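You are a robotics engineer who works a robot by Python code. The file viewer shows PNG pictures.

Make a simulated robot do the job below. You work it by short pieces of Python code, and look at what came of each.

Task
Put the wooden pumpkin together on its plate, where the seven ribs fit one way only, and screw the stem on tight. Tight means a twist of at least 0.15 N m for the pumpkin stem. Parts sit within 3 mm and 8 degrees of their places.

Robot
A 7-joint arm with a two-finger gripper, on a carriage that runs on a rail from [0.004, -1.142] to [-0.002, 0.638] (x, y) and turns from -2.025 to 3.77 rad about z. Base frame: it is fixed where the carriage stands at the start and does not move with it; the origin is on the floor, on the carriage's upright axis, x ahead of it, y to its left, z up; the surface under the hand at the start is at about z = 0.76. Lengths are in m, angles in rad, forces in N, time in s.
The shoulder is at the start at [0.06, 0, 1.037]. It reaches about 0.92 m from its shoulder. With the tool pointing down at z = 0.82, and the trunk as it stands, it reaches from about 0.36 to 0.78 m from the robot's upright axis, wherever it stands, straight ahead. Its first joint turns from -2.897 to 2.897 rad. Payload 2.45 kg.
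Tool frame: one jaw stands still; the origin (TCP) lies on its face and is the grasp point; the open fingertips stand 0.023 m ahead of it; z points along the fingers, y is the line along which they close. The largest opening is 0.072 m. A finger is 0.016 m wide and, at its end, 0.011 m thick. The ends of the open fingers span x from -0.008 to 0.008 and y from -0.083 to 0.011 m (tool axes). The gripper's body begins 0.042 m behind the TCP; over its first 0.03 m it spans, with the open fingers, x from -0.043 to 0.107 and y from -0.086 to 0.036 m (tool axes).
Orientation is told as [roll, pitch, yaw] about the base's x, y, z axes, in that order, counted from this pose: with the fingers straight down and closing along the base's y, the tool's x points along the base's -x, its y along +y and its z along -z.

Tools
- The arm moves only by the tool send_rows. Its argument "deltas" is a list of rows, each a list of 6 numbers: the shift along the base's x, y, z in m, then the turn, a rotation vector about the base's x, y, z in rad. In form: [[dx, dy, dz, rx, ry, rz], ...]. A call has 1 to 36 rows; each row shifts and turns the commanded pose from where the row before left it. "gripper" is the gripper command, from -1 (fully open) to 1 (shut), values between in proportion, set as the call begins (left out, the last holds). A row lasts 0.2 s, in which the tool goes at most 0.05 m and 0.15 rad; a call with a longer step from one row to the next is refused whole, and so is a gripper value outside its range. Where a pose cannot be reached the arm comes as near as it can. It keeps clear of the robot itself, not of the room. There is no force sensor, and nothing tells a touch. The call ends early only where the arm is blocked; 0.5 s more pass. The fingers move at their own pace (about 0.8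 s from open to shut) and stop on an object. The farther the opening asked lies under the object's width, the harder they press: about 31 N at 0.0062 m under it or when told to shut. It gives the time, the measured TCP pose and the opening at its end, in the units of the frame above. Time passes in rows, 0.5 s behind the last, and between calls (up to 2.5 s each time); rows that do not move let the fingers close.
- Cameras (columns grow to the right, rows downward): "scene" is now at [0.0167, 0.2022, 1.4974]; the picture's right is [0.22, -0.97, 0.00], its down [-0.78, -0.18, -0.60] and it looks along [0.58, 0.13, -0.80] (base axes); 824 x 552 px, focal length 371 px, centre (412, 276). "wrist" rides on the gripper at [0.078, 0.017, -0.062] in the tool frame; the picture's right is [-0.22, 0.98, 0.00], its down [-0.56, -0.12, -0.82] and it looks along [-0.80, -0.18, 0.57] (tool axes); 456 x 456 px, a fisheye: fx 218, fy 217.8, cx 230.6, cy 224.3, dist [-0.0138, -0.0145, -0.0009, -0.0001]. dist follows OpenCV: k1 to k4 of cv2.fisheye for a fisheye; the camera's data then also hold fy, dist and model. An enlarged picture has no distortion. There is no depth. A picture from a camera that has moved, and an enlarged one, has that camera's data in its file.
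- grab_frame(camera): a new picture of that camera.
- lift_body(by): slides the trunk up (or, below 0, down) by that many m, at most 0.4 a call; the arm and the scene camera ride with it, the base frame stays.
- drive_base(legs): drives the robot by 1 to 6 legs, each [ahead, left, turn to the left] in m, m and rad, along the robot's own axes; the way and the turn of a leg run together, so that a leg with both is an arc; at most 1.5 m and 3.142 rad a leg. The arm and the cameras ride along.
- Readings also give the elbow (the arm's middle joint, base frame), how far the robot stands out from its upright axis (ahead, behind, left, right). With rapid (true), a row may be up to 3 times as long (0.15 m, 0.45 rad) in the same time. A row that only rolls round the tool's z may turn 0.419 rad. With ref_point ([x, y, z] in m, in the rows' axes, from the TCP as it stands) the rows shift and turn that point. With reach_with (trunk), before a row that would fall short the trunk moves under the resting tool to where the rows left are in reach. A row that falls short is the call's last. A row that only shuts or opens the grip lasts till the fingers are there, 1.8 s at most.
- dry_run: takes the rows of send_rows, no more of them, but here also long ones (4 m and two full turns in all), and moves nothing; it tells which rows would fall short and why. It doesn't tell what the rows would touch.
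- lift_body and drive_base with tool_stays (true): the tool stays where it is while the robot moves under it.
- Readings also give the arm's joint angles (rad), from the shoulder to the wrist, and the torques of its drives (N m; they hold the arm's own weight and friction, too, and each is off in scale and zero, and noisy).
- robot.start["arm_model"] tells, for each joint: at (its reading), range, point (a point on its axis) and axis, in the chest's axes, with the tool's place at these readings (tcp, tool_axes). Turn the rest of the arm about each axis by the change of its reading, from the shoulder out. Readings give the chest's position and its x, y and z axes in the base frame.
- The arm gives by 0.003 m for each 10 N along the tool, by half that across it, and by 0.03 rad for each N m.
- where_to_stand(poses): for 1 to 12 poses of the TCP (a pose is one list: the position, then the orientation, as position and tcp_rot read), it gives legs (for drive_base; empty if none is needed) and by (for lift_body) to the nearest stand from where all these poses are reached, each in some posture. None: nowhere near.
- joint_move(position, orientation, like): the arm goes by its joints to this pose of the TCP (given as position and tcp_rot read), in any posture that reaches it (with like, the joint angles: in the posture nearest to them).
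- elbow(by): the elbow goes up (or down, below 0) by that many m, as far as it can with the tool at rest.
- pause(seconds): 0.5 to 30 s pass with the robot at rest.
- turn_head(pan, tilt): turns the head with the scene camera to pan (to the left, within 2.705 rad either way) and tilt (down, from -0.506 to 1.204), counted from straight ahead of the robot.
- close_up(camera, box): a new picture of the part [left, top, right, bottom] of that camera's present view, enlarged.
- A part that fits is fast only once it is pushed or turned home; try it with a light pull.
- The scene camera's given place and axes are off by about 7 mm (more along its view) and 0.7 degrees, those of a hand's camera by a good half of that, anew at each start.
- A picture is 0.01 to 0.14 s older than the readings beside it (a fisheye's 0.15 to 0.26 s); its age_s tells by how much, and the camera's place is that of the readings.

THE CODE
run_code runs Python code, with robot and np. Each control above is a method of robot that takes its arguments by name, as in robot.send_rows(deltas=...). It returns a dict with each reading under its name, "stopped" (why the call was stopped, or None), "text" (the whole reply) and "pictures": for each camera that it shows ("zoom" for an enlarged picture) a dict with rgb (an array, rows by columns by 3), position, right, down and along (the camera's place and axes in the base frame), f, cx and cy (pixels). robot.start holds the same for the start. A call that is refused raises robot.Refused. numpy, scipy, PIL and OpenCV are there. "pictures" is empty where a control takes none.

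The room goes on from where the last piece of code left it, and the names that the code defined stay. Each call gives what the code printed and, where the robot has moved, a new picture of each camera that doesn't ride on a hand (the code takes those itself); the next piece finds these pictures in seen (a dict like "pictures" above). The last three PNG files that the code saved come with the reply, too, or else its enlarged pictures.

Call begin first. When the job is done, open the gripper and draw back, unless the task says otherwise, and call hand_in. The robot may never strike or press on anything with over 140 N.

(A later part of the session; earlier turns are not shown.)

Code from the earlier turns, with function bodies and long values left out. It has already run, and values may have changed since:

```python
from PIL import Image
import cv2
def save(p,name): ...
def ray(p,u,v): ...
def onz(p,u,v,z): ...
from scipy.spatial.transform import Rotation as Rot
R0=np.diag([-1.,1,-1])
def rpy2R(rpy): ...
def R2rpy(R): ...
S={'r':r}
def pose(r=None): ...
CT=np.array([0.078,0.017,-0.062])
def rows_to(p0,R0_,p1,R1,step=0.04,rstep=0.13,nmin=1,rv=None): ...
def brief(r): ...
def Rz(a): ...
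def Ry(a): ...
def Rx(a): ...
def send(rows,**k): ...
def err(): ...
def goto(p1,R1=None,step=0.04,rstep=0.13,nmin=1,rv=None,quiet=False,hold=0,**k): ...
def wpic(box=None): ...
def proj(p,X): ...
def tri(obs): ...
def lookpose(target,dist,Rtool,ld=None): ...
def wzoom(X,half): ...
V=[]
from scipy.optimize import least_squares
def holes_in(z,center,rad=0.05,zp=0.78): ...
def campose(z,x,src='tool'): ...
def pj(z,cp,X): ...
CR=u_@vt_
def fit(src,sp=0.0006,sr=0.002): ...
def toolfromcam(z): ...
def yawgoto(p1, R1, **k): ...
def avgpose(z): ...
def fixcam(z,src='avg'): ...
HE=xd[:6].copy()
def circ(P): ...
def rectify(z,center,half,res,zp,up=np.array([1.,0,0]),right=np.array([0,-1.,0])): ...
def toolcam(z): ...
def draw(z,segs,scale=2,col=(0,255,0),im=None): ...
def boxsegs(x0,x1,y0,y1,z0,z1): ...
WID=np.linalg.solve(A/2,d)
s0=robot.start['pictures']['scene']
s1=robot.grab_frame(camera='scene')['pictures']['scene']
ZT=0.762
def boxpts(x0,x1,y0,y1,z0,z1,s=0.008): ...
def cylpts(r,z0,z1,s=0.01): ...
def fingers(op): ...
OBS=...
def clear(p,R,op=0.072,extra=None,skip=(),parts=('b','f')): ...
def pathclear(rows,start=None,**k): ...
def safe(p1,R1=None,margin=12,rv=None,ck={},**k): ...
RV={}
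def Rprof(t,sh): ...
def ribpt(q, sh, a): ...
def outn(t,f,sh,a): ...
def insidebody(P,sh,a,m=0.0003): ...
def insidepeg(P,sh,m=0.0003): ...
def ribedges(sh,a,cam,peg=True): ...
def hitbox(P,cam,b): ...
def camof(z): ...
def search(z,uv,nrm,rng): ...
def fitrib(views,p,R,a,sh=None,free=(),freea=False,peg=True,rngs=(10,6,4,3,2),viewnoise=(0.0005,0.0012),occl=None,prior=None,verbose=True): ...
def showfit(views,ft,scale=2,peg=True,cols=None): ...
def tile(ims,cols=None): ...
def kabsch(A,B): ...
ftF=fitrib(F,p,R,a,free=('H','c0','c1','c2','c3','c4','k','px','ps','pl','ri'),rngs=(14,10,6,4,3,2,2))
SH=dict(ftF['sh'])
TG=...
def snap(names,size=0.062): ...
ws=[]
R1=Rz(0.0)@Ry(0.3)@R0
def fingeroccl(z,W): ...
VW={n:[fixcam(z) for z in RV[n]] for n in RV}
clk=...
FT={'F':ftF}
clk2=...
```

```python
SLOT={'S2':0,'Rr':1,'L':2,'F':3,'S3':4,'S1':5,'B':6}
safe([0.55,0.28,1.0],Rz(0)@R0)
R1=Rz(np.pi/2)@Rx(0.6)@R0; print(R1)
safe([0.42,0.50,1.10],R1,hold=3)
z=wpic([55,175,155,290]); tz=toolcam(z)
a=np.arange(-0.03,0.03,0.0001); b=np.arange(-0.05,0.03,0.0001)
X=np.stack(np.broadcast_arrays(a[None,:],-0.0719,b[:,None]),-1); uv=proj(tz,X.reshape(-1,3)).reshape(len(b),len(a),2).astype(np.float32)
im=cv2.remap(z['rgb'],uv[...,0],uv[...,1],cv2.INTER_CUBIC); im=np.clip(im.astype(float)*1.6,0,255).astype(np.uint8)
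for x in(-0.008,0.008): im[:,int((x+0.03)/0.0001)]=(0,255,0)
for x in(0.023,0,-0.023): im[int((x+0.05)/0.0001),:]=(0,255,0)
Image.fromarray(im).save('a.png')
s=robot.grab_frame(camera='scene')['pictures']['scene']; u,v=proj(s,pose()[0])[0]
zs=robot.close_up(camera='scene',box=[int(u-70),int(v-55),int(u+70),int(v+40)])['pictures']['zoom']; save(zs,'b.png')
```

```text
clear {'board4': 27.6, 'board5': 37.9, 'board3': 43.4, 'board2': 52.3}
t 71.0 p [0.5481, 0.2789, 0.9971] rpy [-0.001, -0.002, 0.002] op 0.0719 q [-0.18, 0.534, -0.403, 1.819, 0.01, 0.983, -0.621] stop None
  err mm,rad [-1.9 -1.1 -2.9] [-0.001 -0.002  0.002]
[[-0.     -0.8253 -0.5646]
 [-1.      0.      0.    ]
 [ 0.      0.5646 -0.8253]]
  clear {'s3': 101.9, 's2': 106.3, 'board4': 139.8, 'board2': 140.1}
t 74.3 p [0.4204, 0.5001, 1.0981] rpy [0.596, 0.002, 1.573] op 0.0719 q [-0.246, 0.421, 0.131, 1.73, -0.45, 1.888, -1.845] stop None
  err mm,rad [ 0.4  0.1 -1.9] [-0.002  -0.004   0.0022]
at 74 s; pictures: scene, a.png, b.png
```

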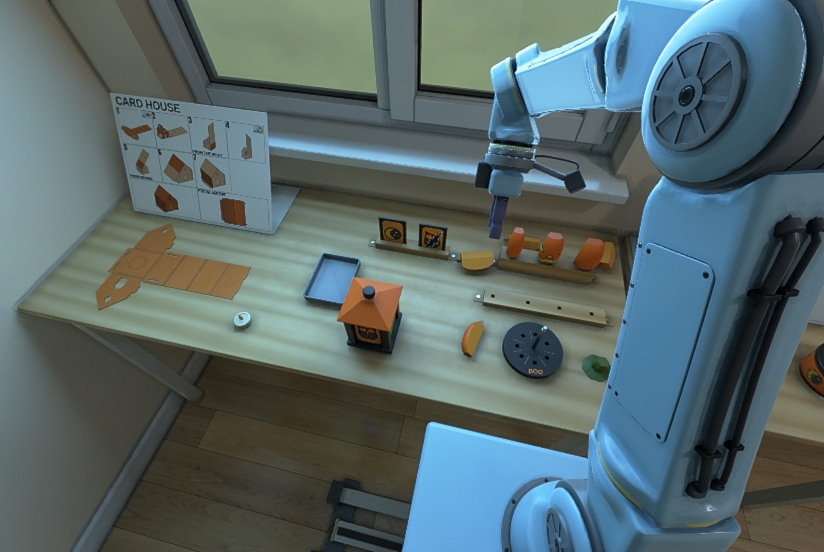

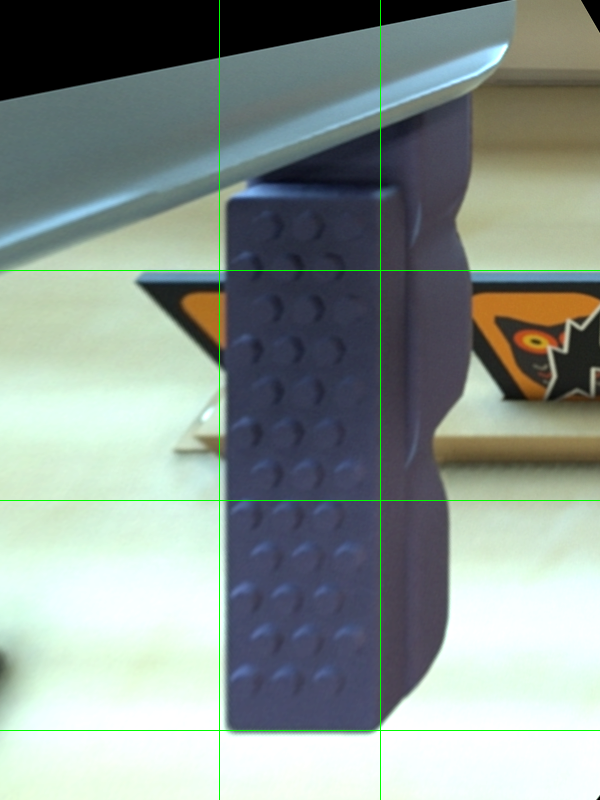

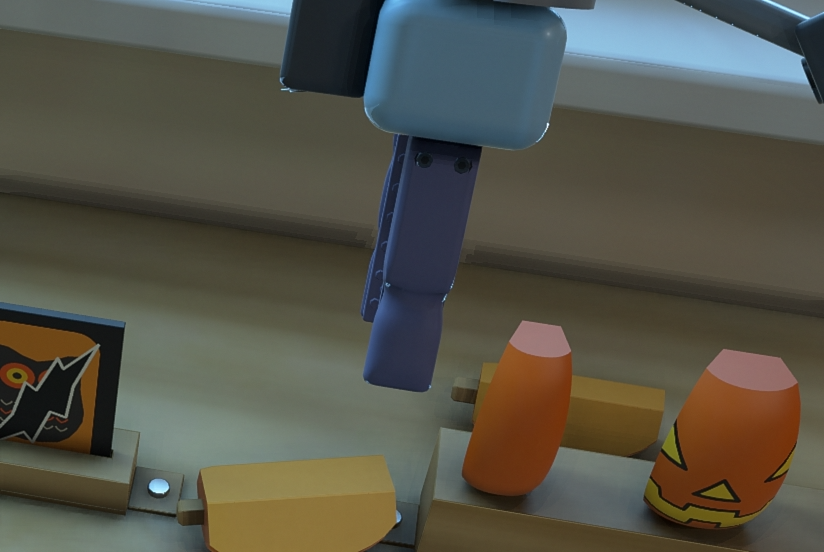

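```python
safe([0.48,0.46,1.05],Rz(0)@R0)
y0=S['r']['chest position'][1]
r=robot.drive_base(legs=[[0,-0.14,0]]); S['r']=r; print(r['text'])
r=robot.pause(seconds=1.0); S['r']=r; brief(r); print(r['chest position'],r['chest axes'])
S['cmd']=pose(r)
for n in('h1','h2','h3','h4','stem'): RV[n]=[]
R1=Rz(0)@R0; safe([0.475,0.42,0.93],R1,hold=3); snap(['h1','h2'])
safe([0.475,0.275,0.93],R1,hold=3); snap(['h3','h4'])
R1=Rz(1.57)@R0; safe([0.50,0.25,0.93],R1,hold=3); snap(['h3','h4'])
safe([0.40,0.20,0.93],R1,hold=3); snap(['stem'],0.045)
safe([0.50,0.40,0.93],R1,hold=3); snap(['h1','h2'])
R1=Rz(-1.57)@R0; safe([0.51,0.44,0.93],R1,hold=3); snap(['h1','h2'])
safe([0.51,0.30,0.93],R1,hold=3); snap(['h3','h4'])
safe([0.40,0.26,0.93],R1,hold=3); snap(['stem'],0.045)
Image.fromarray(tile([z['rgb'] for n in('h1','h2','h3','h4','stem') for z in RV[n]],5)).save('a.png')
```

```text
clear {'s1': 169.7, 's2': 173.4, 'rod': 175.1, 'lantern': 192.9}
t 77.4 p [0.4813, 0.4587, 1.05] rpy [0.004, 0.002, -0.003] op 0.0719 q [-0.546, 0.34, -0.325, 1.939, -0.134, 1.033, -0.129] stop None
  err mm,rad [ 1.3 -1.3  0. ] [ 0.004  0.002 -0.003]
time_s: 78.9
position: [0.4806, 0.3186, 1.0501]
tcp_rot: [0.004, 0.002, 0.002]
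opening: 0.0719
joint angles: [-0.545, 0.34, -0.323, 1.937, -0.134, 1.035, -0.133]
joint torques: [2.37, -15.1, -1.38, -6.65, -0.01, -0.07, -0.1]
elbow: [0.2103, 0.2699, 1.4077]
trunk travel left (down, up): [-0.52, 0.07]
robot x, y, heading: [0.0021, 0.1967, -0.004]
stands out: [0.537, 0.228, 0.654, 1.547]
chest position: [-0.0001, 0.1935, 1.037]
chest axes: [[1.0, -0.0024, 0.0], [0.0024, 1.0, 0.0001], [0.0, -0.0001, 1.0]]
head pan, tilt: [0.227, 0.932]
t 79.9 p [0.4818, 0.3183, 1.0504] rpy [0.004, 0.002, 0.002] op 0.0719 q [-0.545, 0.34, -0.323, 1.937, -0.134, 1.035, -0.133] stop None
[-0.0001, 0.193, 1.037] [[1.0, -0.0024, 0.0], [0.0024, 1.0, 0.0], [0.0, 0.0, 1.0]]
  clear {'rod': 77.8, 's1': 117.4, 's2': 117.4, 's3': 122.2}
t 82.2 p [0.4733, 0.4196, 0.9326] rpy [0.004, 0.002, 0.002] op 0.0719 q [-0.677, 0.588, -0.236, 1.95, 0.042, 0.73, 0.099] stop None
  err mm,rad [-1.7 -0.4  2.6] [0.004 0.002 0.002]
  clear {'rod': 76.8, 'tree': 85.1, 'stem': 110.1, 's1': 117.4}
t 83.6 p [0.4738, 0.2765, 0.9298] rpy [0.0, 0.0, 0.004] op 0.0719 q [-0.367, 0.513, -0.216, 2.121, 0.052, 0.611, -0.164] stop None
  err mm,rad [-1.2  1.5 -0.2] [-0.    -0.     0.004]
  clear {'s3': 24.8, 's2': 66.9, 'tree': 82.3, 'rod': 107.2}
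t 86.9 p [0.5007, 0.2521, 0.9294] rpy [0.004, -0.001, 1.569] op 0.0719 q [0.017, 0.546, 0.195, 2.047, -0.354, 0.658, -1.435] stop None
  err mm,rad [ 0.7  2.1 -0.6] [ 0.001  0.004 -0.001]
  clear {'s3': 37.8, 's2': 79.9, 'tree': 85.9, 'stem': 97.0}
t 88.2 p [0.4002, 0.2014, 0.9289] rpy [0.002, -0.001, 1.569] op 0.0719 q [0.145, 0.393, 0.202, 2.389, -0.316, 0.435, -1.447] stop None
  err mm,rad [ 0.2  1.4 -1.1] [ 0.001  0.002 -0.001]
  clear {'s1': 24.9, 's2': 30.1, 's3': 58.6, 'rod': 69.2}
t 90.1 p [0.5007, 0.4012, 0.9279] rpy [0.004, -0.001, 1.569] op 0.0719 q [-0.297, 0.621, 0.201, 1.892, -0.386, 0.754, -1.154] stop None
  err mm,rad [ 0.7  1.2 -2.1] [ 0.001  0.004 -0.001]
  clear {'s1': 25.4, 's2': 26.7, 'rod': 56.5, 's3': 65.0}
t 95.8 p [0.5096, 0.44, 0.93] rpy [0.001, -0.003, -1.573] op 0.0719 q [-0.96, 0.761, -0.67, 1.792, 0.375, 0.951, 1.295] stop None
  err mm,rad [-0.4  0.   0. ] [-0.003 -0.001 -0.003]
  clear {'rod': 47.0, 's3': 80.3, 's2': 80.3, 's1': 80.3}
t 97.3 p [0.51, 0.3007, 0.9294] rpy [0.001, -0.001, -1.571] op 0.0719 q [-0.724, 0.667, -0.668, 1.983, 0.412, 0.826, 1.018] stop None
  err mm,rad [ 0.   0.7 -0.6] [-0.001 -0.001 -0.001]
  clear {'rod': 71.3, 'stem': 97.0, 's3': 98.2, 's2': 100.0}
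t 98.6 p [0.4011, 0.2589, 0.9286] rpy [0.001, -0.003, -1.573] op 0.0719 q [-0.742, 0.476, -0.668, 2.367, 0.52, 0.555, 0.955] stop None
  err mm,rad [ 1.1 -1.1 -1.4] [-0.003 -0.001 -0.003]
at 99 s; pictures: scene
```

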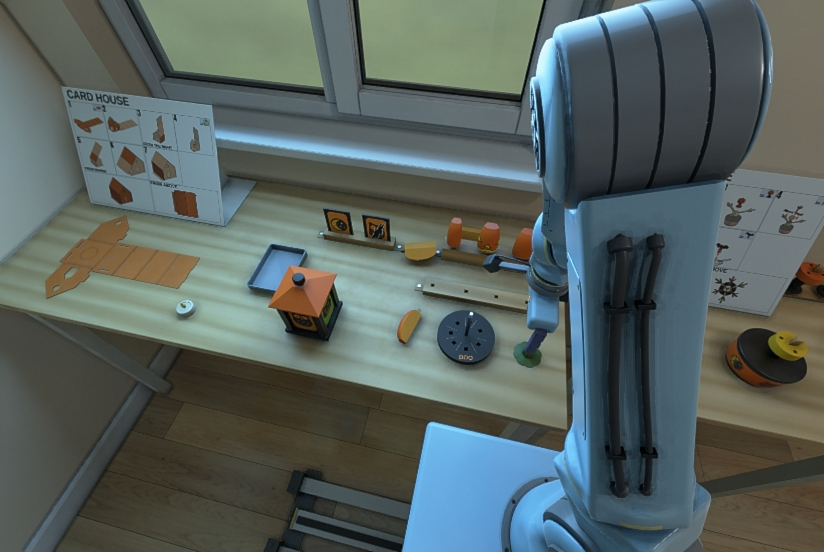

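```python
def out(im,name='a.png',mx=1800):
    s=min(1,mx/max(im.shape[:2]))
    if s<1: im=cv2.resize(im,None,fx=s,fy=s,interpolation=cv2.INTER_AREA)
    Image.fromarray(im).save(name)
out(tile([z['rgb'] for n in('h1','h2','h3','h4','stem') for z in RV[n]],5))
def quad_in(z,center,zp,rad=0.012):
    res=0.0001; im=rectify(z,center,rad,res,zp).astype(np.float32).sum(2); im=cv2.GaussianBlur(im,(0,0),1.5)
    n=im.shape[0]; bg=np.percentile(im,70); m=(im<0.76*bg).astype(np.uint8)
    cs,_=cv2.findContours(m,cv2.RETR_EXTERNAL,cv2.CHAIN_APPROX_NONE)
    cs=[c for c in cs if 4000<cv2.contourArea(cv2.convexHull(c))<11000]
    if not cs: return None
    (u,v),(w1,w2),an=cv2.minAreaRect(cs[0])
    X=np.r_[center[0]-(v-(n-1)/2)*res,center[1]-(u-(n-1)/2)*res,zp]
    return X,(round(w1*res*1000,2),round(w2*res*1000,2),round((an+45)%90-45,1))
HF={}
for n in('h1','h2','h3','h4'):
    obs=[]
    for z in RV[n]:
        zz=fixcam(z); q=quad_in(zz,TG[n],0.780,0.014); print(n,q)
        if q: obs.append((zz,*proj(zz,q[0])[0]))
    if len(obs)>1: HF[n],res=tri(obs); print('  ->',HF[n],res)
```

```text
h1 (array([0.5079, 0.4587, 0.78  ]), (9.2, 9.2, 0.0))
h1 (array([0.5087, 0.4583, 0.78  ]), (9.2, 9.1, 0.0))
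h1 (array([0.5084, 0.4578, 0.78  ]), (9.0, 9.0, 0.0))
  -> [0.5084 0.4582 0.78  ] [0.62 0.3  0.48]
h2 (array([0.5079, 0.3799, 0.78  ]), (8.9, 9.1, 0.0))
h2 (array([0.5089, 0.3795, 0.78  ]), (8.8, 9.2, 0.0))
h2 (array([0.5084, 0.3788, 0.78  ]), (9.1, 8.8, 0.0))
  -> [0.5084 0.3795 0.7801] [0.66 0.39 0.49]
h3 (array([0.5084, 0.3091, 0.78  ]), (9.2, 9.3, 0.0))
h3 (array([0.5092, 0.3093, 0.78  ]), (9.2, 9.2, 0.0))
h3 (array([0.509 , 0.3096, 0.78  ]), (8.9, 8.9, 0.0))
  -> [0.509  0.3094 0.7795] [0.31 0.3  0.07]
h4 (array([0.5087, 0.2403, 0.78  ]), (9.0, 9.0, 0.0))
h4 (array([0.5092, 0.2403, 0.78  ]), (9.0, 9.2, 0.0))
h4 (array([0.5092, 0.2407, 0.78  ]), (9.0, 9.1, 0.0))
  -> [0.5092 0.2403 0.7795] [0.25 0.22 0.04]
at 99 s; pictures: a.png
```

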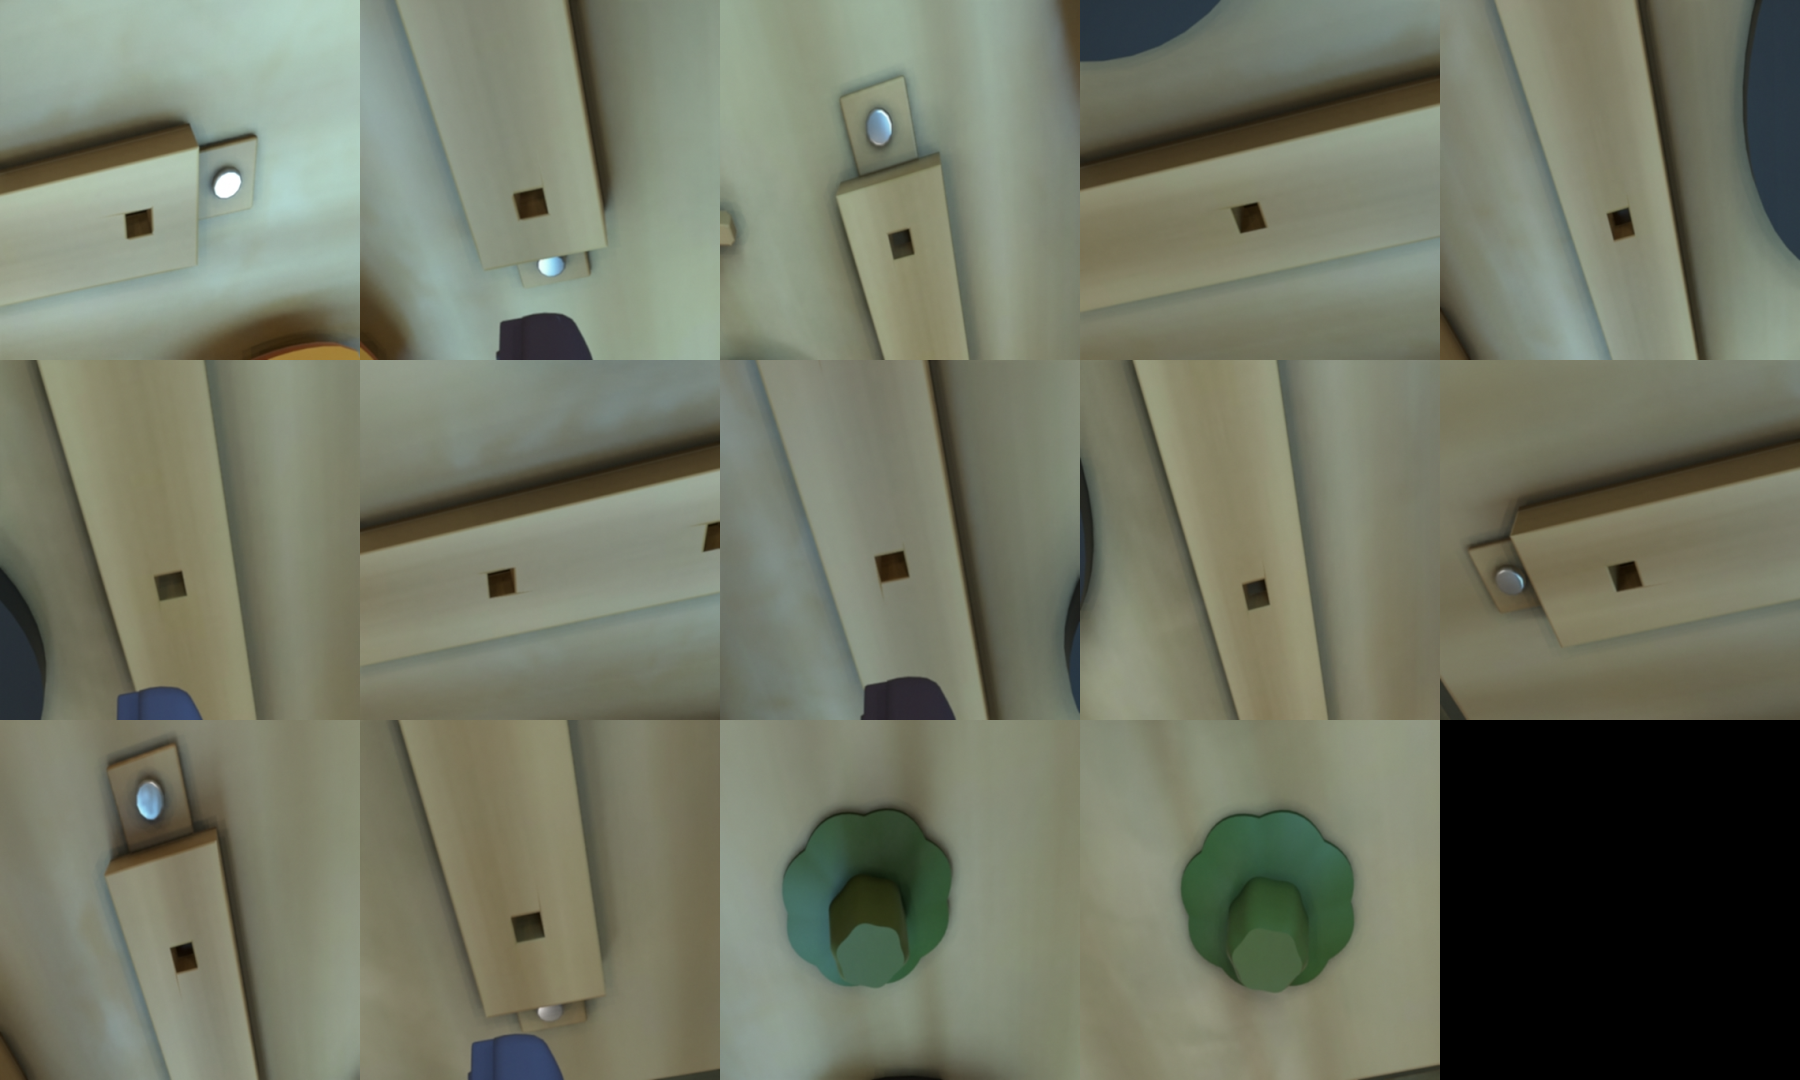

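```python
AM=robot.start['arm_model']
def fk(q,chest=None,axes=None,full=False):
    R=np.eye(3);t=np.zeros(3);J=[]
    for i in range(7):
        ax=np.array(AM['axis'][i],float);ax/=np.linalg.norm(ax);pt=np.array(AM['point'][i])
        J.append((R@pt+t,R@ax))
        Ri=Rot.from_rotvec(ax*(q[i]-AM['at'][i])).as_matrix(); ti=pt-Ri@pt
        t=R@ti+t;R=R@Ri
    p=R@np.array(AM['tcp'])+t; Rt=R@np.array(AM['tool_axes']).T
    if chest is not None:
        A_=np.array(axes).T; p=A_@p+chest; Rt=A_@Rt; J=[(A_@a+chest,A_@b) for a,b in J]
    return (p,Rt,J) if full else (p,Rt)
def fkr(r,full=False): return fk(r['joint angles'],np.array(r['chest position']),r['chest axes'],full)
LOG=[]
_send0=send
def send(rows,**k):
    r=_send0(rows,**k); LOG.append((r,S['cmd'])); return r
for z in V:
    p,R=fk(z['q'],np.array([-0.0012,0.3362,1.0371]),[[1,-0.0033,0],[0.0033,1,0],[0,0,1]])
    print((z['avg'][0]-p)*1000,Rot.from_matrix(z['avg'][1]@R.T).as_rotvec()*1000)
for n in FT: FT[n]['sh']=dict(FT[n]['sh'])
def ribpts(ft):
    t,f=np.meshgrid(np.linspace(0,1,14),np.linspace(-1,1,7)); t=t.ravel();f=f.ravel()
    Q=np.vstack([np.c_[0*t,t,f,0*t+r_] for r_ in(0,1)]+[np.c_[0*t,t,np.sign(f+1e-6),(f*0.5+0.5)]]+[[[1,1,a_,b_] for a_ in(-1,1) for b_ in(-1,1)]])
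    return ribpt(Q,ft['sh'],ft['a'])
def setobs(n,p=None,R=None):
    ft=FT[n]
    if p is not None: ft['p']=np.array(p);ft['R']=R
    W=ribpts(ft)@ft['R'].T+ft['p']; OBS[n]=tuple(np.c_[W.min(0),W.max(0)].ravel())
for n in('s1','s2','s3'): OBS.pop(n)
for n in FT: setobs(n); print(n,np.round(OBS[n],4))
OBS['rackB']=(0.605,0.646,0.24,0.455,ZT,0.8065); OBS['rackF']=(0.488,0.53,0.22,0.476,ZT,0.780)
TOP=np.array([[0,-1,0],[-1,0,0],[0,0,-1.]])
def topgrip(ft,depth=0.046,tan=0.0,gap=0.0,p=None,R=None):
    p=ft['p'] if p is None else p; R=ft['R'] if R is None else R
    return p+R@np.array([ft['sh']['ri']*np.cos(ft['a'])-gap,tan,ft['sh']['H']-depth+0.023]),R@TOP
def gcmd(op): return float(np.clip(1-op/0.036,-1,1))
FT['S1']['R']=Rz(np.pi);FT['S2']['R']=Rz(np.pi);FT['S3']['R']=Rz(np.pi)
pg,Rg=topgrip(FT['S1'],gap=0.003); print(pg)
safe([0.45,0.35,0.96],Rg,gripper=gcmd(0.052))
safe(pg+[0,0,0.062],Rg,hold=3,ck=dict(op=0.052))
```

```text
[ 0.1875 -0.4759  0.3913] [ 0.4235 -1.9909  3.0695]
[-0.8776 -0.8392  0.7765] [-1.1289  0.3393  0.9983]
[ 0.0842 -0.266   0.4353] [-0.1107 -1.5906  0.9608]
[ 0.2284  0.3755 -0.0554] [-1.6719  2.0618  2.2685]
[-0.63   -0.7609  0.4985] [ 0.9386 -1.1012 -0.4019]
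[0.036  0.6921 0.2046] [0.5337 0.4491 2.8649]
[-0.2596 -0.8764  0.2945] [1.3163 0.094  0.8886]
[ 0.6583 -0.7956  0.0033] [ 1.5855 -0.3133  0.441 ]
[-0.1729 -0.0818 -0.4968] [0.5463 0.382  1.4183]
[-1.5599 -1.6727 -0.2395] [-0.9345  0.2415  0.1759]
F [0.3538 0.4422 0.468  0.5121 0.7623 0.7901]
B [0.6661 0.7024 0.359  0.447  0.7632 0.8015]
Rr [0.6463 0.735  0.1702 0.2192 0.7613 0.7999]
L [0.5718 0.6355 0.4677 0.5573 0.7615 0.8047]
S1 [0.6005 0.635  0.4123 0.4461 0.7955 0.8825]
S2 [0.6016 0.6373 0.3249 0.3736 0.7958 0.8828]
S3 [0.6015 0.6377 0.2371 0.2899 0.7965 0.8836]
[0.6378 0.4288 0.8593]
  clear {'rod': 71.3, 'stem': 102.2, 'plate': 135.5, 'rackF': 148.3}
t 99.7 p [0.4499, 0.351, 0.9607] rpy [0.001, -0.004, -1.573] op 0.0522 q [-0.955, 0.545, -0.738, 2.103, 0.354, 0.815, 1.197] stop None
  err mm,rad [-0.1  1.   0.7] [-0.004  -0.001  -0.0022]
  clear {'S1': 16.1, 'S2': 37.4, 'sill': 62.0, 'rod': 65.5}
t 101.8 p [0.6385, 0.4305, 0.9237] rpy [0.001, -0.003, -1.573] op 0.0522 q [-0.721, 0.977, -0.634, 1.304, 0.258, 1.236, 1.232] stop None
  err mm,rad [0.7348 1.6516 2.3594] [-0.003  -0.001  -0.0022]
at 102 s; pictures: scene
```

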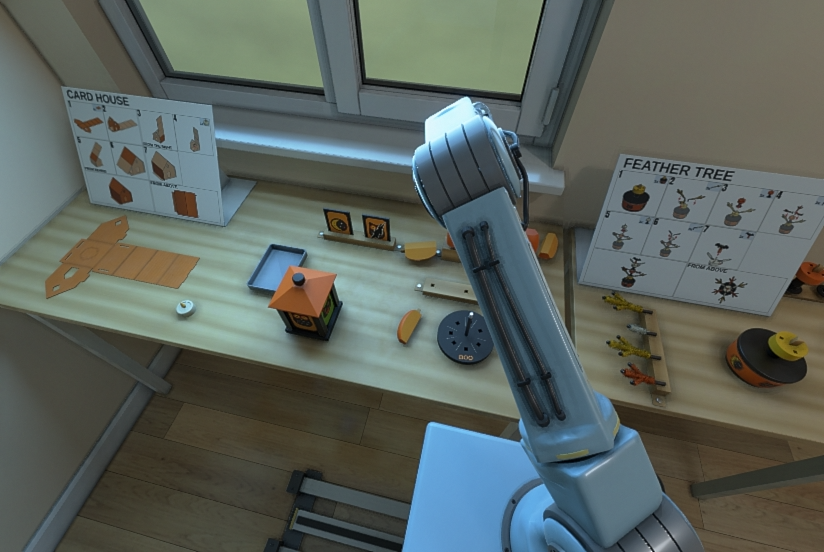

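```python
for z in V: z['fk']=fk(z['q'],np.array([-0.0012,0.3362,1.0371]),[[1,-0.0033,0],[0.0033,1,0],[0,0,1]])
xe=fit('fk',0.0003,0.0008)
```

```text
fk cost 127.46774719427471 122
he [ 0.005   0.004  -0.0037  0.0025  0.0018  0.0012] [0.0008 0.0004 0.0016 0.001  0.002  0.0015]
[[0.3653 0.3602]
 [0.3815 0.3361]
 [0.4141 0.3363]
 [0.4299 0.3607]
 [0.4217 0.3864]
 [0.395  0.3969]
 [0.374  0.3869]] 0.7773535199738634 [0.3977 0.3643 0.8656] [0.0003 0.0002 0.0004 0.0008]
[[ 0.2743  0.6569  0.3195  0.8506 -0.7256 -0.0248]
 [ 0.0327 -0.0412  0.3214  0.1665  0.0709  0.2955]
 [ 0.0547 -0.0118  0.1934 -0.0509 -0.2805  1.0023]
 [-0.683   0.0591 -0.0307 -0.0422  0.701   0.2801]
 [ 0.3583 -0.295   0.098  -0.3124 -0.8201 -0.5882]
 [-0.0045  0.2059 -0.1018  0.0584 -0.1654 -0.266 ]
 [ 0.1174 -0.5174  0.1298 -0.6242 -0.4142 -0.4621]
 [ 0.1693  0.1853 -0.0204  0.1283 -0.1677 -0.7134]
 [-0.1744  0.1321 -0.4306  0.6971 -0.05   -0.272 ]
 [-0.1447 -0.3739 -0.4786 -0.5038  0.5559  0.5597]]
at 102 s; pictures: none, as the robot has not moved
```

```python
HE=xe[:6].copy(); Hh=xe[6:20].reshape(7,2); ZP=xe[20]; c,_=circ(Hh); PC=np.r_[c[:2],ZP]; ANG=np.arctan2(Hh[:,1]-c[1],Hh[:,0]-c[0]); RH=c[2]; print(PC,RH,np.degrees(ANG))
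def cur():
    p,R=fkr(S['r']); u_,s_,vt_=np.linalg.svd(R); return p,u_@vt_
def shot(Wpts=None,box=None,pad=8,minhalf=38):
    tp=cur()
    if box is None:
        cp=(tp[0]+tp[1]@(CT+HE[:3])); Rc=tp[1]@CR@Rot.from_rotvec(HE[3:6]).as_matrix()
        wf=dict(position=cp,right=Rc[:,0],down=Rc[:,1],along=Rc[:,2],f=218.,fy=217.8,cx=230.6,cy=224.3,dist=np.array([-0.0138,-0.0145,-0.0009,-0.0001]))
        uv=proj(wf,Wpts); lo=uv.min(0)-pad;hi=uv.max(0)+pad; c_=(lo+hi)/2; h=max(minhalf,(hi-lo).max()/2)
        box=[max(0,c_[0]-h),max(0,c_[1]-h),min(456,c_[0]+h),min(456,c_[1]+h)]
    z=wpic(box); z['avg']=tp; z['op']=S['r']['opening']
    p,Rc=campose(z,HE,'avg'); z['position']=p; z['right'],z['down'],z['along']=Rc.T
    return z
def offs():
    p,R=cur(); pc,Rc=S['cmd']; return p-pc,Rot.from_matrix(R@Rc.T).as_rotvec()
def rel(p,R):
    q,Q=cur(); return (q-p)*1000,Rot.from_matrix(Q@R.T).as_rotvec()*1000
def servo(p,R,tol=0.4,rtol=3,it=3,step=0.01,verbose=True,**k):
    for i in range(it):
        q,Q=cur(); dp=np.array(p)-q; dr=Rot.from_matrix(R@Q.T).as_rotvec()
        if np.abs(dp).max()*1000<tol and np.abs(dr).max()*1000<rtol: break
        n=int(max(1,np.ceil(np.linalg.norm(dp)/step),np.ceil(np.linalg.norm(dr)/0.08)))
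        r=send([list(map(float,np.r_[dp,dr]/n))]*n+[[0.]*6]*2,**k)
        if verbose: print('   servo',*rel(p,R))
        if r['stopped']: break
    return S['r']
def world(ft): return ribpts(ft)@ft['R'].T+ft['p']
ft=FT['S1']; z=shot(world(ft))
f1=fitrib([z],ft['p'],ft['R'],ft['a'],sh=ft['sh'],peg=False,occl=fingeroccl,rngs=(10,6,3,2),viewnoise=(1e-5,1e-5))
print((f1['p']-ft['p'])*1000,Rot.from_matrix(f1['R']@ft['R'].T).as_rotvec()*1000)
out(showfit([z],f1,peg=False))
```

```text
[0.3976 0.3644 0.7774] 0.032574611475113965 [-172.6349 -119.6131  -59.6548   -6.6442   42.3326   94.5391  136.3848]
n 89 rms 0.39 width 39.56 +-  {} sd mm [0.06 0.15 0.22] rad [0.0022 0.001  0.003 ]
[-0.8185 -0.0121  0.9233] [-4.2599  1.3084 -6.6316]
at 102 s; pictures: a.png
```

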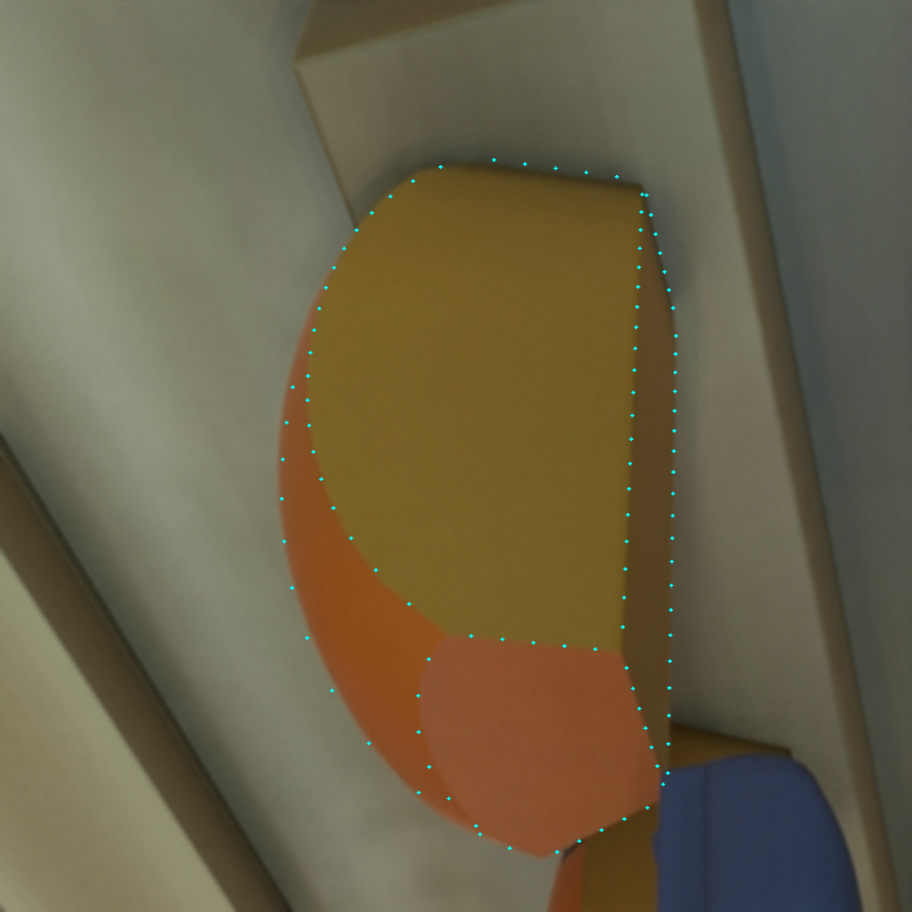

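```python
VW={n:[fixcam(z) for z in RV[n]] for n in RV}
VW['S1'].append(z)
allf=('H','c0','c1','c2','c3','c4','k','ri')
for n in ('S1','F','L','B','Rr','S2','S3'):
    ft=FT[n]; pg_=n[0]!='S'
    f2=fitrib(VW[n],ft['p'],ft['R'],ft['a'],sh=ft['sh'],peg=pg_,freea=True,free=allf+(('px','ps','pl') if pg_ else ()),occl=fingeroccl if n!='F' else None,rngs=(6,4,3,2,2))
    s_=f2['sh']; print(n,'inner x',s_['ri']*np.cos(f2['a']),'peg-inner',s_['px']-s_['ri']*np.cos(f2['a']),f2['p'])
    ft['free']=f2
out(showfit(VW['S1'],FT['S1']['free'],peg=False))
```

```text
n 409 rms 0.35 width 39.69 +- 0.39 {'H': np.float64(0.07541), 'c0': np.float64(0.04232), 'c1': np.float64(0.03585), 'c2': np.float64(0.05073), 'c3': np.float64(0.00127), 'c4': np.float64(0.00438), 'k': np.float64(0.09544), 'ri': np.float64(0.02251)} sd mm [0.45 0.3  0.5 ] rad [0.0013 0.001  0.0024]
S1 inner x 0.021175464982641123 peg-inner 0.011424535017358874 [0.6558 0.4291 0.8064]
n 426 rms 0.36 width 35.18 +- 0.81 {'H': np.float64(0.07637), 'c0': np.float64(0.03904), 'c1': np.float64(0.0346), 'c2': np.float64(0.04938), 'c3': np.float64(0.00051), 'c4': np.float64(0.00564), 'k': np.float64(0.09804), 'ri': np.float64(0.0217), 'px': np.float64(0.03126), 'ps': np.float64(0.00382), 'pl': np.float64(0.01081)} sd mm [0.35 0.79 0.76] rad [0.0065 0.0028 0.0015]
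F inner x 0.020682288576593762 peg-inner 0.010575056923672995 [0.4237 0.4505 0.7613]
n 366 rms 0.34 width 72.3 +- 0.47 {'H': np.float64(0.07753), 'c0': np.float64(0.04013), 'c1': np.float64(0.03613), 'c2': np.float64(0.05094), 'c3': np.float64(0.00023), 'c4': np.float64(0.0055), 'k': np.float64(0.08443), 'ri': np.float64(0.02231), 'px': np.float64(0.03195), 'ps': np.float64(0.0038), 'pl': np.float64(0.01077)} sd mm [0.41 0.34 0.81] rad [0.0029 0.0028 0.0014]
L inner x 0.018016306499976556 peg-inner 0.013933844223659161 [0.6041 0.5498 0.8095]
n 347 rms 0.35 width 41.96 +- 0.45 {'H': np.float64(0.07735), 'c0': np.float64(0.0413), 'c1': np.float64(0.03726), 'c2': np.float64(0.05216), 'c3': np.float64(0.00026), 'c4': np.float64(0.00539), 'k': np.float64(0.06981), 'ri': np.float64(0.02349), 'px': np.float64(0.03311), 'ps': np.float64(0.00396), 'pl': np.float64(0.01077)} sd mm [0.39 0.36 0.81] rad [0.0029 0.0042 0.0013]
B inner x 0.021930377080636394 peg-inner 0.011174903414543913 [0.6979 0.4381 0.8122]
n 324 rms 0.35 width 50.26 +- 0.42 {'H': np.float64(0.07672), 'c0': np.float64(0.03757), 'c1': np.float64(0.03421), 'c2': np.float64(0.04822), 'c3': np.float64(-8e-05), 'c4': np.float64(0.00577), 'k': np.float64(0.07114), 'ri': np.float64(0.02057), 'px': np.float64(0.02844), 'ps': np.float64(0.00382), 'pl': np.float64(0.00959)} sd mm [0.72 0.66 1.27] rad [0.002  0.0039 0.0017]
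Rr inner x 0.01862670748547801 peg-inner 0.009815997981640734 [0.7269 0.1944 0.8109]
n 256 rms 0.36 width 57.93 +- 0.6 {'H': np.float64(0.07599), 'c0': np.float64(0.03836), 'c1': np.float64(0.03608), 'c2': np.float64(0.05098), 'c3': np.float64(-0.00151), 'c4': np.float64(0.00739), 'k': np.float64(0.09017), 'ri': np.float64(0.02277)} sd mm [0.52 0.41 0.78] rad [0.0023 0.0015 0.0025]
S2 inner x 0.019924567218812243 peg-inner 0.012675432781187754 [0.6569 0.3494 0.8056]
n 195 rms 0.27 width 63.61 +- 0.64 {'H': np.float64(0.0747), 'c0': np.float64(0.04283), 'c1': np.float64(0.03601), 'c2': np.float64(0.05096), 'c3': np.float64(0.0013), 'c4': np.float64(0.00374), 'k': np.float64(0.08753), 'ri': np.float64(0.02272)} sd mm [0.58 0.47 1.38] rad [0.0032 0.0024 0.0039]
S3 inner x 0.01930699218389599 peg-inner 0.013293007816104006 [0.6567 0.2635 0.8077]
at 102 s; pictures: a.png
```

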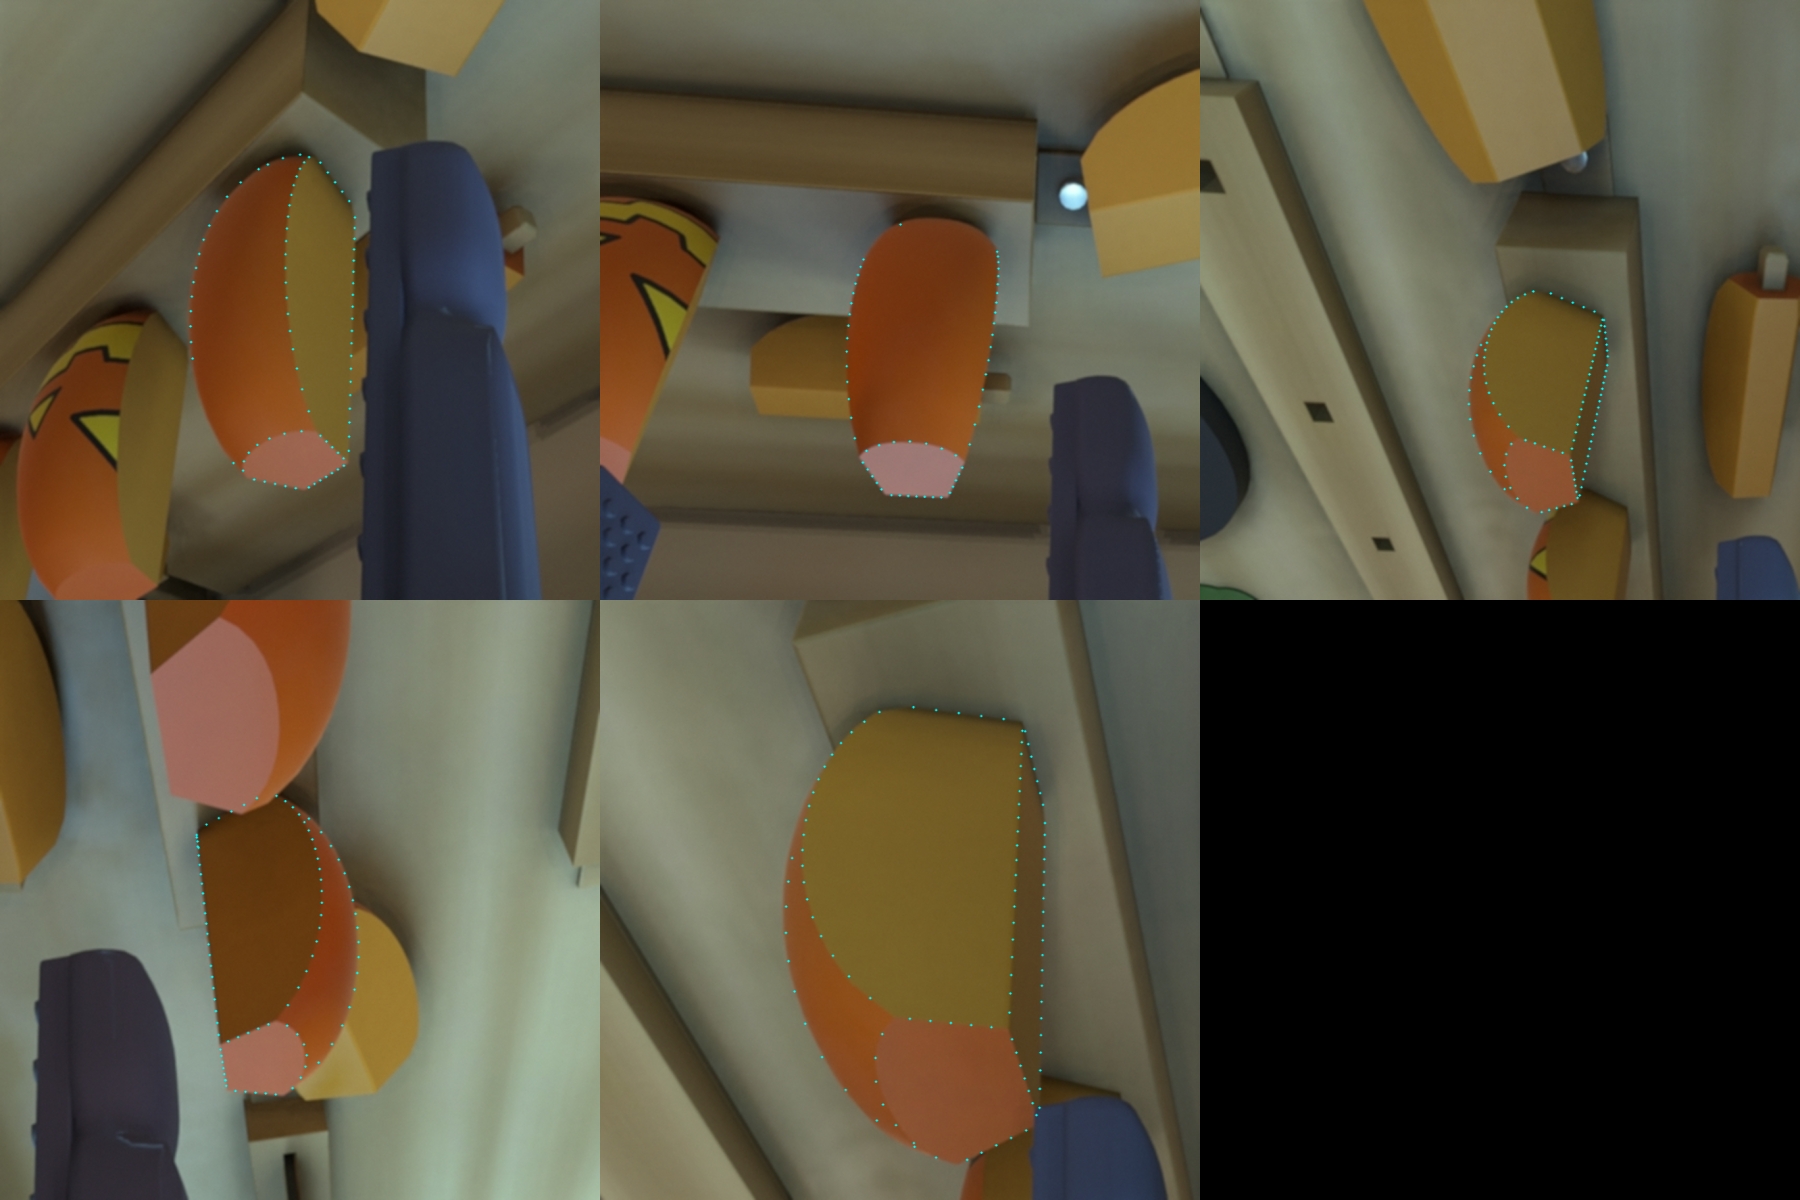

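```python
def lobe(f,sh): return 1+sh['k']*(1-f*f)+sh.get('k2',0)*f*f*(1-f*f)
def ribpt(q,sh,a):
    q=np.atleast_2d(q); t,f,rho=q[:,1],q[:,2],q[:,3]
    R=Rprof(t,sh)*lobe(f,sh); ph=f*a; g=sh['g']
    o=np.c_[R*np.cos(ph)+f*g*np.sin(ph),R*np.sin(ph)-f*g*np.cos(ph)]
    i=np.c_[np.full(len(t),sh['ri']*np.cos(a)),f*(sh['ri']*np.sin(a)-g/np.cos(a))]
    B=np.c_[i*(1-rho[:,None])+o*rho[:,None],t*sh['H']]
    Pg=np.c_[sh['px']+rho*sh['ps'],f*sh['ps'],-t*sh['pl']]
    return np.where(q[:,:1]==0,B,Pg)
def insidebody(P,sh,a,m=0.0003):
    t=P[:,2]/sh['H']; ph=np.arctan2(P[:,1],P[:,0]); f=ph/a
    return (P[:,2]>m)&(P[:,2]<sh['H']-m)&(P[:,0]>sh['ri']*np.cos(a)+m)&(np.abs(P[:,1])*np.cos(a)<P[:,0]*np.sin(a)-sh['g']-m)&(np.hypot(P[:,0],P[:,1])<Rprof(np.clip(t,0,1),sh)*lobe(np.clip(f,-1,1),sh)-m)
names=list(FT); sh=dict(SH); sh.update(k2=0.0,ri=0.023,px=RH,k=0.088,H=0.076,da=0.0)
st={n:dict(p=FT[n]['free']['p'].copy(),R=FT[n]['free']['R'].copy(),E=FT[n]['free']['E'].copy()) for n in names}
keys=['H','c0','c1','c2','c3','c4','k','k2','ri','g','ps','pl','da']; ksc=np.array([1,1,1,1,1,1,10,10,1,1,1,1,20.])
from scipy.sparse import lil_matrix
for rng in (8,6,4,3,2,2):
    obs=[]
    for n in names:
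        a=np.radians(WID[SLOT[n]]/2)+sh['da']; p,R,E=st[n]['p'],st[n]['R'],st[n]['E']
        for i,z in enumerate(VW[n]):
            cp,cR=camof(z); cp=cp+E[i,:3]; cR=Rot.from_rotvec(E[i,3:]).as_matrix()@cR
            Q,D=ribedges(sh,a,R.T@(cp-p),n[0]!='S'); W=ribpt(Q,sh,a)@R.T+p; keep=~fingeroccl(z,W)
            uv=pj(z,(cp,cR),W); t=pj(z,(cp,cR),ribpt(Q+1e-3*D,sh,a)@R.T+p)-uv; t/=np.linalg.norm(t,axis=1)[:,None]+1e-12
            nr=np.c_[-t[:,1],t[:,0]]; off,ok=search(z,uv,nr,rng); ok&=keep
            obs.append((n,i,Q[ok],(uv+off[:,None]*nr)[ok],nr[ok]))
    nk=len(keys); base=nk+6*len(names)
    def f(x,split=False):
        s2=dict(sh); [s2.__setitem__(k_,sh[k_]+x[j]*ksc[j]) for j,k_ in enumerate(keys)]; res=[]
        for j,(n,i,Q,uv,nr) in enumerate(obs):
            e=x[nk+6*names.index(n):][:6]; E2=x[base+6*j:][:6]; z=VW[n][i]; cp,cR=camof(z); a=np.radians(WID[SLOT[n]]/2)+s2['da']
            r_=((pj(z,(cp+E2[:3],Rot.from_rotvec(E2[3:]).as_matrix()@cR),ribpt(Q,s2,a)@(Rot.from_rotvec(e[3:]*20).as_matrix()@st[n]['R']).T+st[n]['p']+e[:3])-uv)*nr).sum(1)
            c_=max(0.6,rng/5); res.append(np.r_[np.sign(r_)*c_*np.sqrt(np.log1p((r_/c_)**2))/0.8,E2[:3]/0.0006,E2[3:]/0.0015])
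        return res if split else np.concatenate(res)
    x0=np.r_[np.zeros(base),np.concatenate([st[n]['E'][i] for n,i,*_ in obs])]
    s=least_squares(f,x0,x_scale=1e-3,max_nfev=8); x=s.x
    for j,k_ in enumerate(keys): sh[k_]+=x[j]*ksc[j]
    for j,n in enumerate(names):
        e=x[nk+6*j:][:6]; st[n]['p']=st[n]['p']+e[:3]; st[n]['R']=Rot.from_rotvec(e[3:]*20).as_matrix()@st[n]['R']
    for j,(n,i,*_) in enumerate(obs): st[n]['E'][i]=x[base+6*j:][:6]
sd=np.sqrt(np.diag(np.linalg.inv(s.jac.T@s.jac)))
print(np.sqrt(np.mean(s.fun**2))*0.8,{k_:(round(sh[k_],5),round(sd[j]*ksc[j],5)) for j,k_ in enumerate(keys)})
for n in names: print(n,st[n]['p'],st[n]['R'].T.ravel())
out(showfit(VW['S1'],dict(st['S1'],sh=sh,a=np.radians(WID[5]/2)+sh['da']),peg=False))
```

```text
0.385730704615611 {'H': (np.float64(0.0769), np.float64(0.00011)), 'c0': (np.float64(0.04019), np.float64(0.0001)), 'c1': (np.float64(0.03578), np.float64(7e-05)), 'c2': (np.float64(0.05079), np.float64(7e-05)), 'c3': (np.float64(0.00043), np.float64(9e-05)), 'c4': (np.float64(0.00577), np.float64(0.00017)), 'k': (np.float64(0.09059), np.float64(0.00105)), 'k2': (np.float64(0.04674), np.float64(0.00417)), 'ri': (np.float64(0.02288), np.float64(7e-05)), 'g': (np.float64(0.00071), np.float64(5e-05)), 'ps': (np.float64(0.00383), np.float64(3e-05)), 'pl': (np.float64(0.01083), np.float64(5e-05)), 'da': (np.float64(0.00701), np.float64(0.0012))}
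F [0.4237 0.4493 0.7589] [ 0.2259  0.9281  0.2959  0.0648  0.2887 -0.9552 -0.972   0.2349  0.005 ]
B [0.6971 0.4377 0.8129] [-0.2274 -0.0492 -0.9725  0.9721 -0.0694 -0.2238 -0.0565 -0.9964  0.0636]
Rr [0.7275 0.1947 0.8126] [-0.1095 -0.2194 -0.9695 -0.2227 -0.9451  0.239  -0.9687  0.2421  0.0546]
L [0.6039 0.5497 0.8108] [-0.2343 -0.1295 -0.9635  0.9383  0.2293 -0.259   0.2545 -0.9647  0.0678]
S1 [0.656  0.4286 0.805 ] [-1.     -0.0019  0.0023  0.0019 -1.      0.0082  0.0023  0.0082  1.    ]
S2 [0.6567 0.3492 0.8044] [-1.     -0.0063  0.0026  0.0063 -1.      0.0052  0.0026  0.0053  1.    ]
S3 [0.6567 0.2633 0.8042] [-1.     -0.0014  0.0044  0.0014 -1.      0.0068  0.0044  0.0068  1.    ]
at 102 s; pictures: a.png
```

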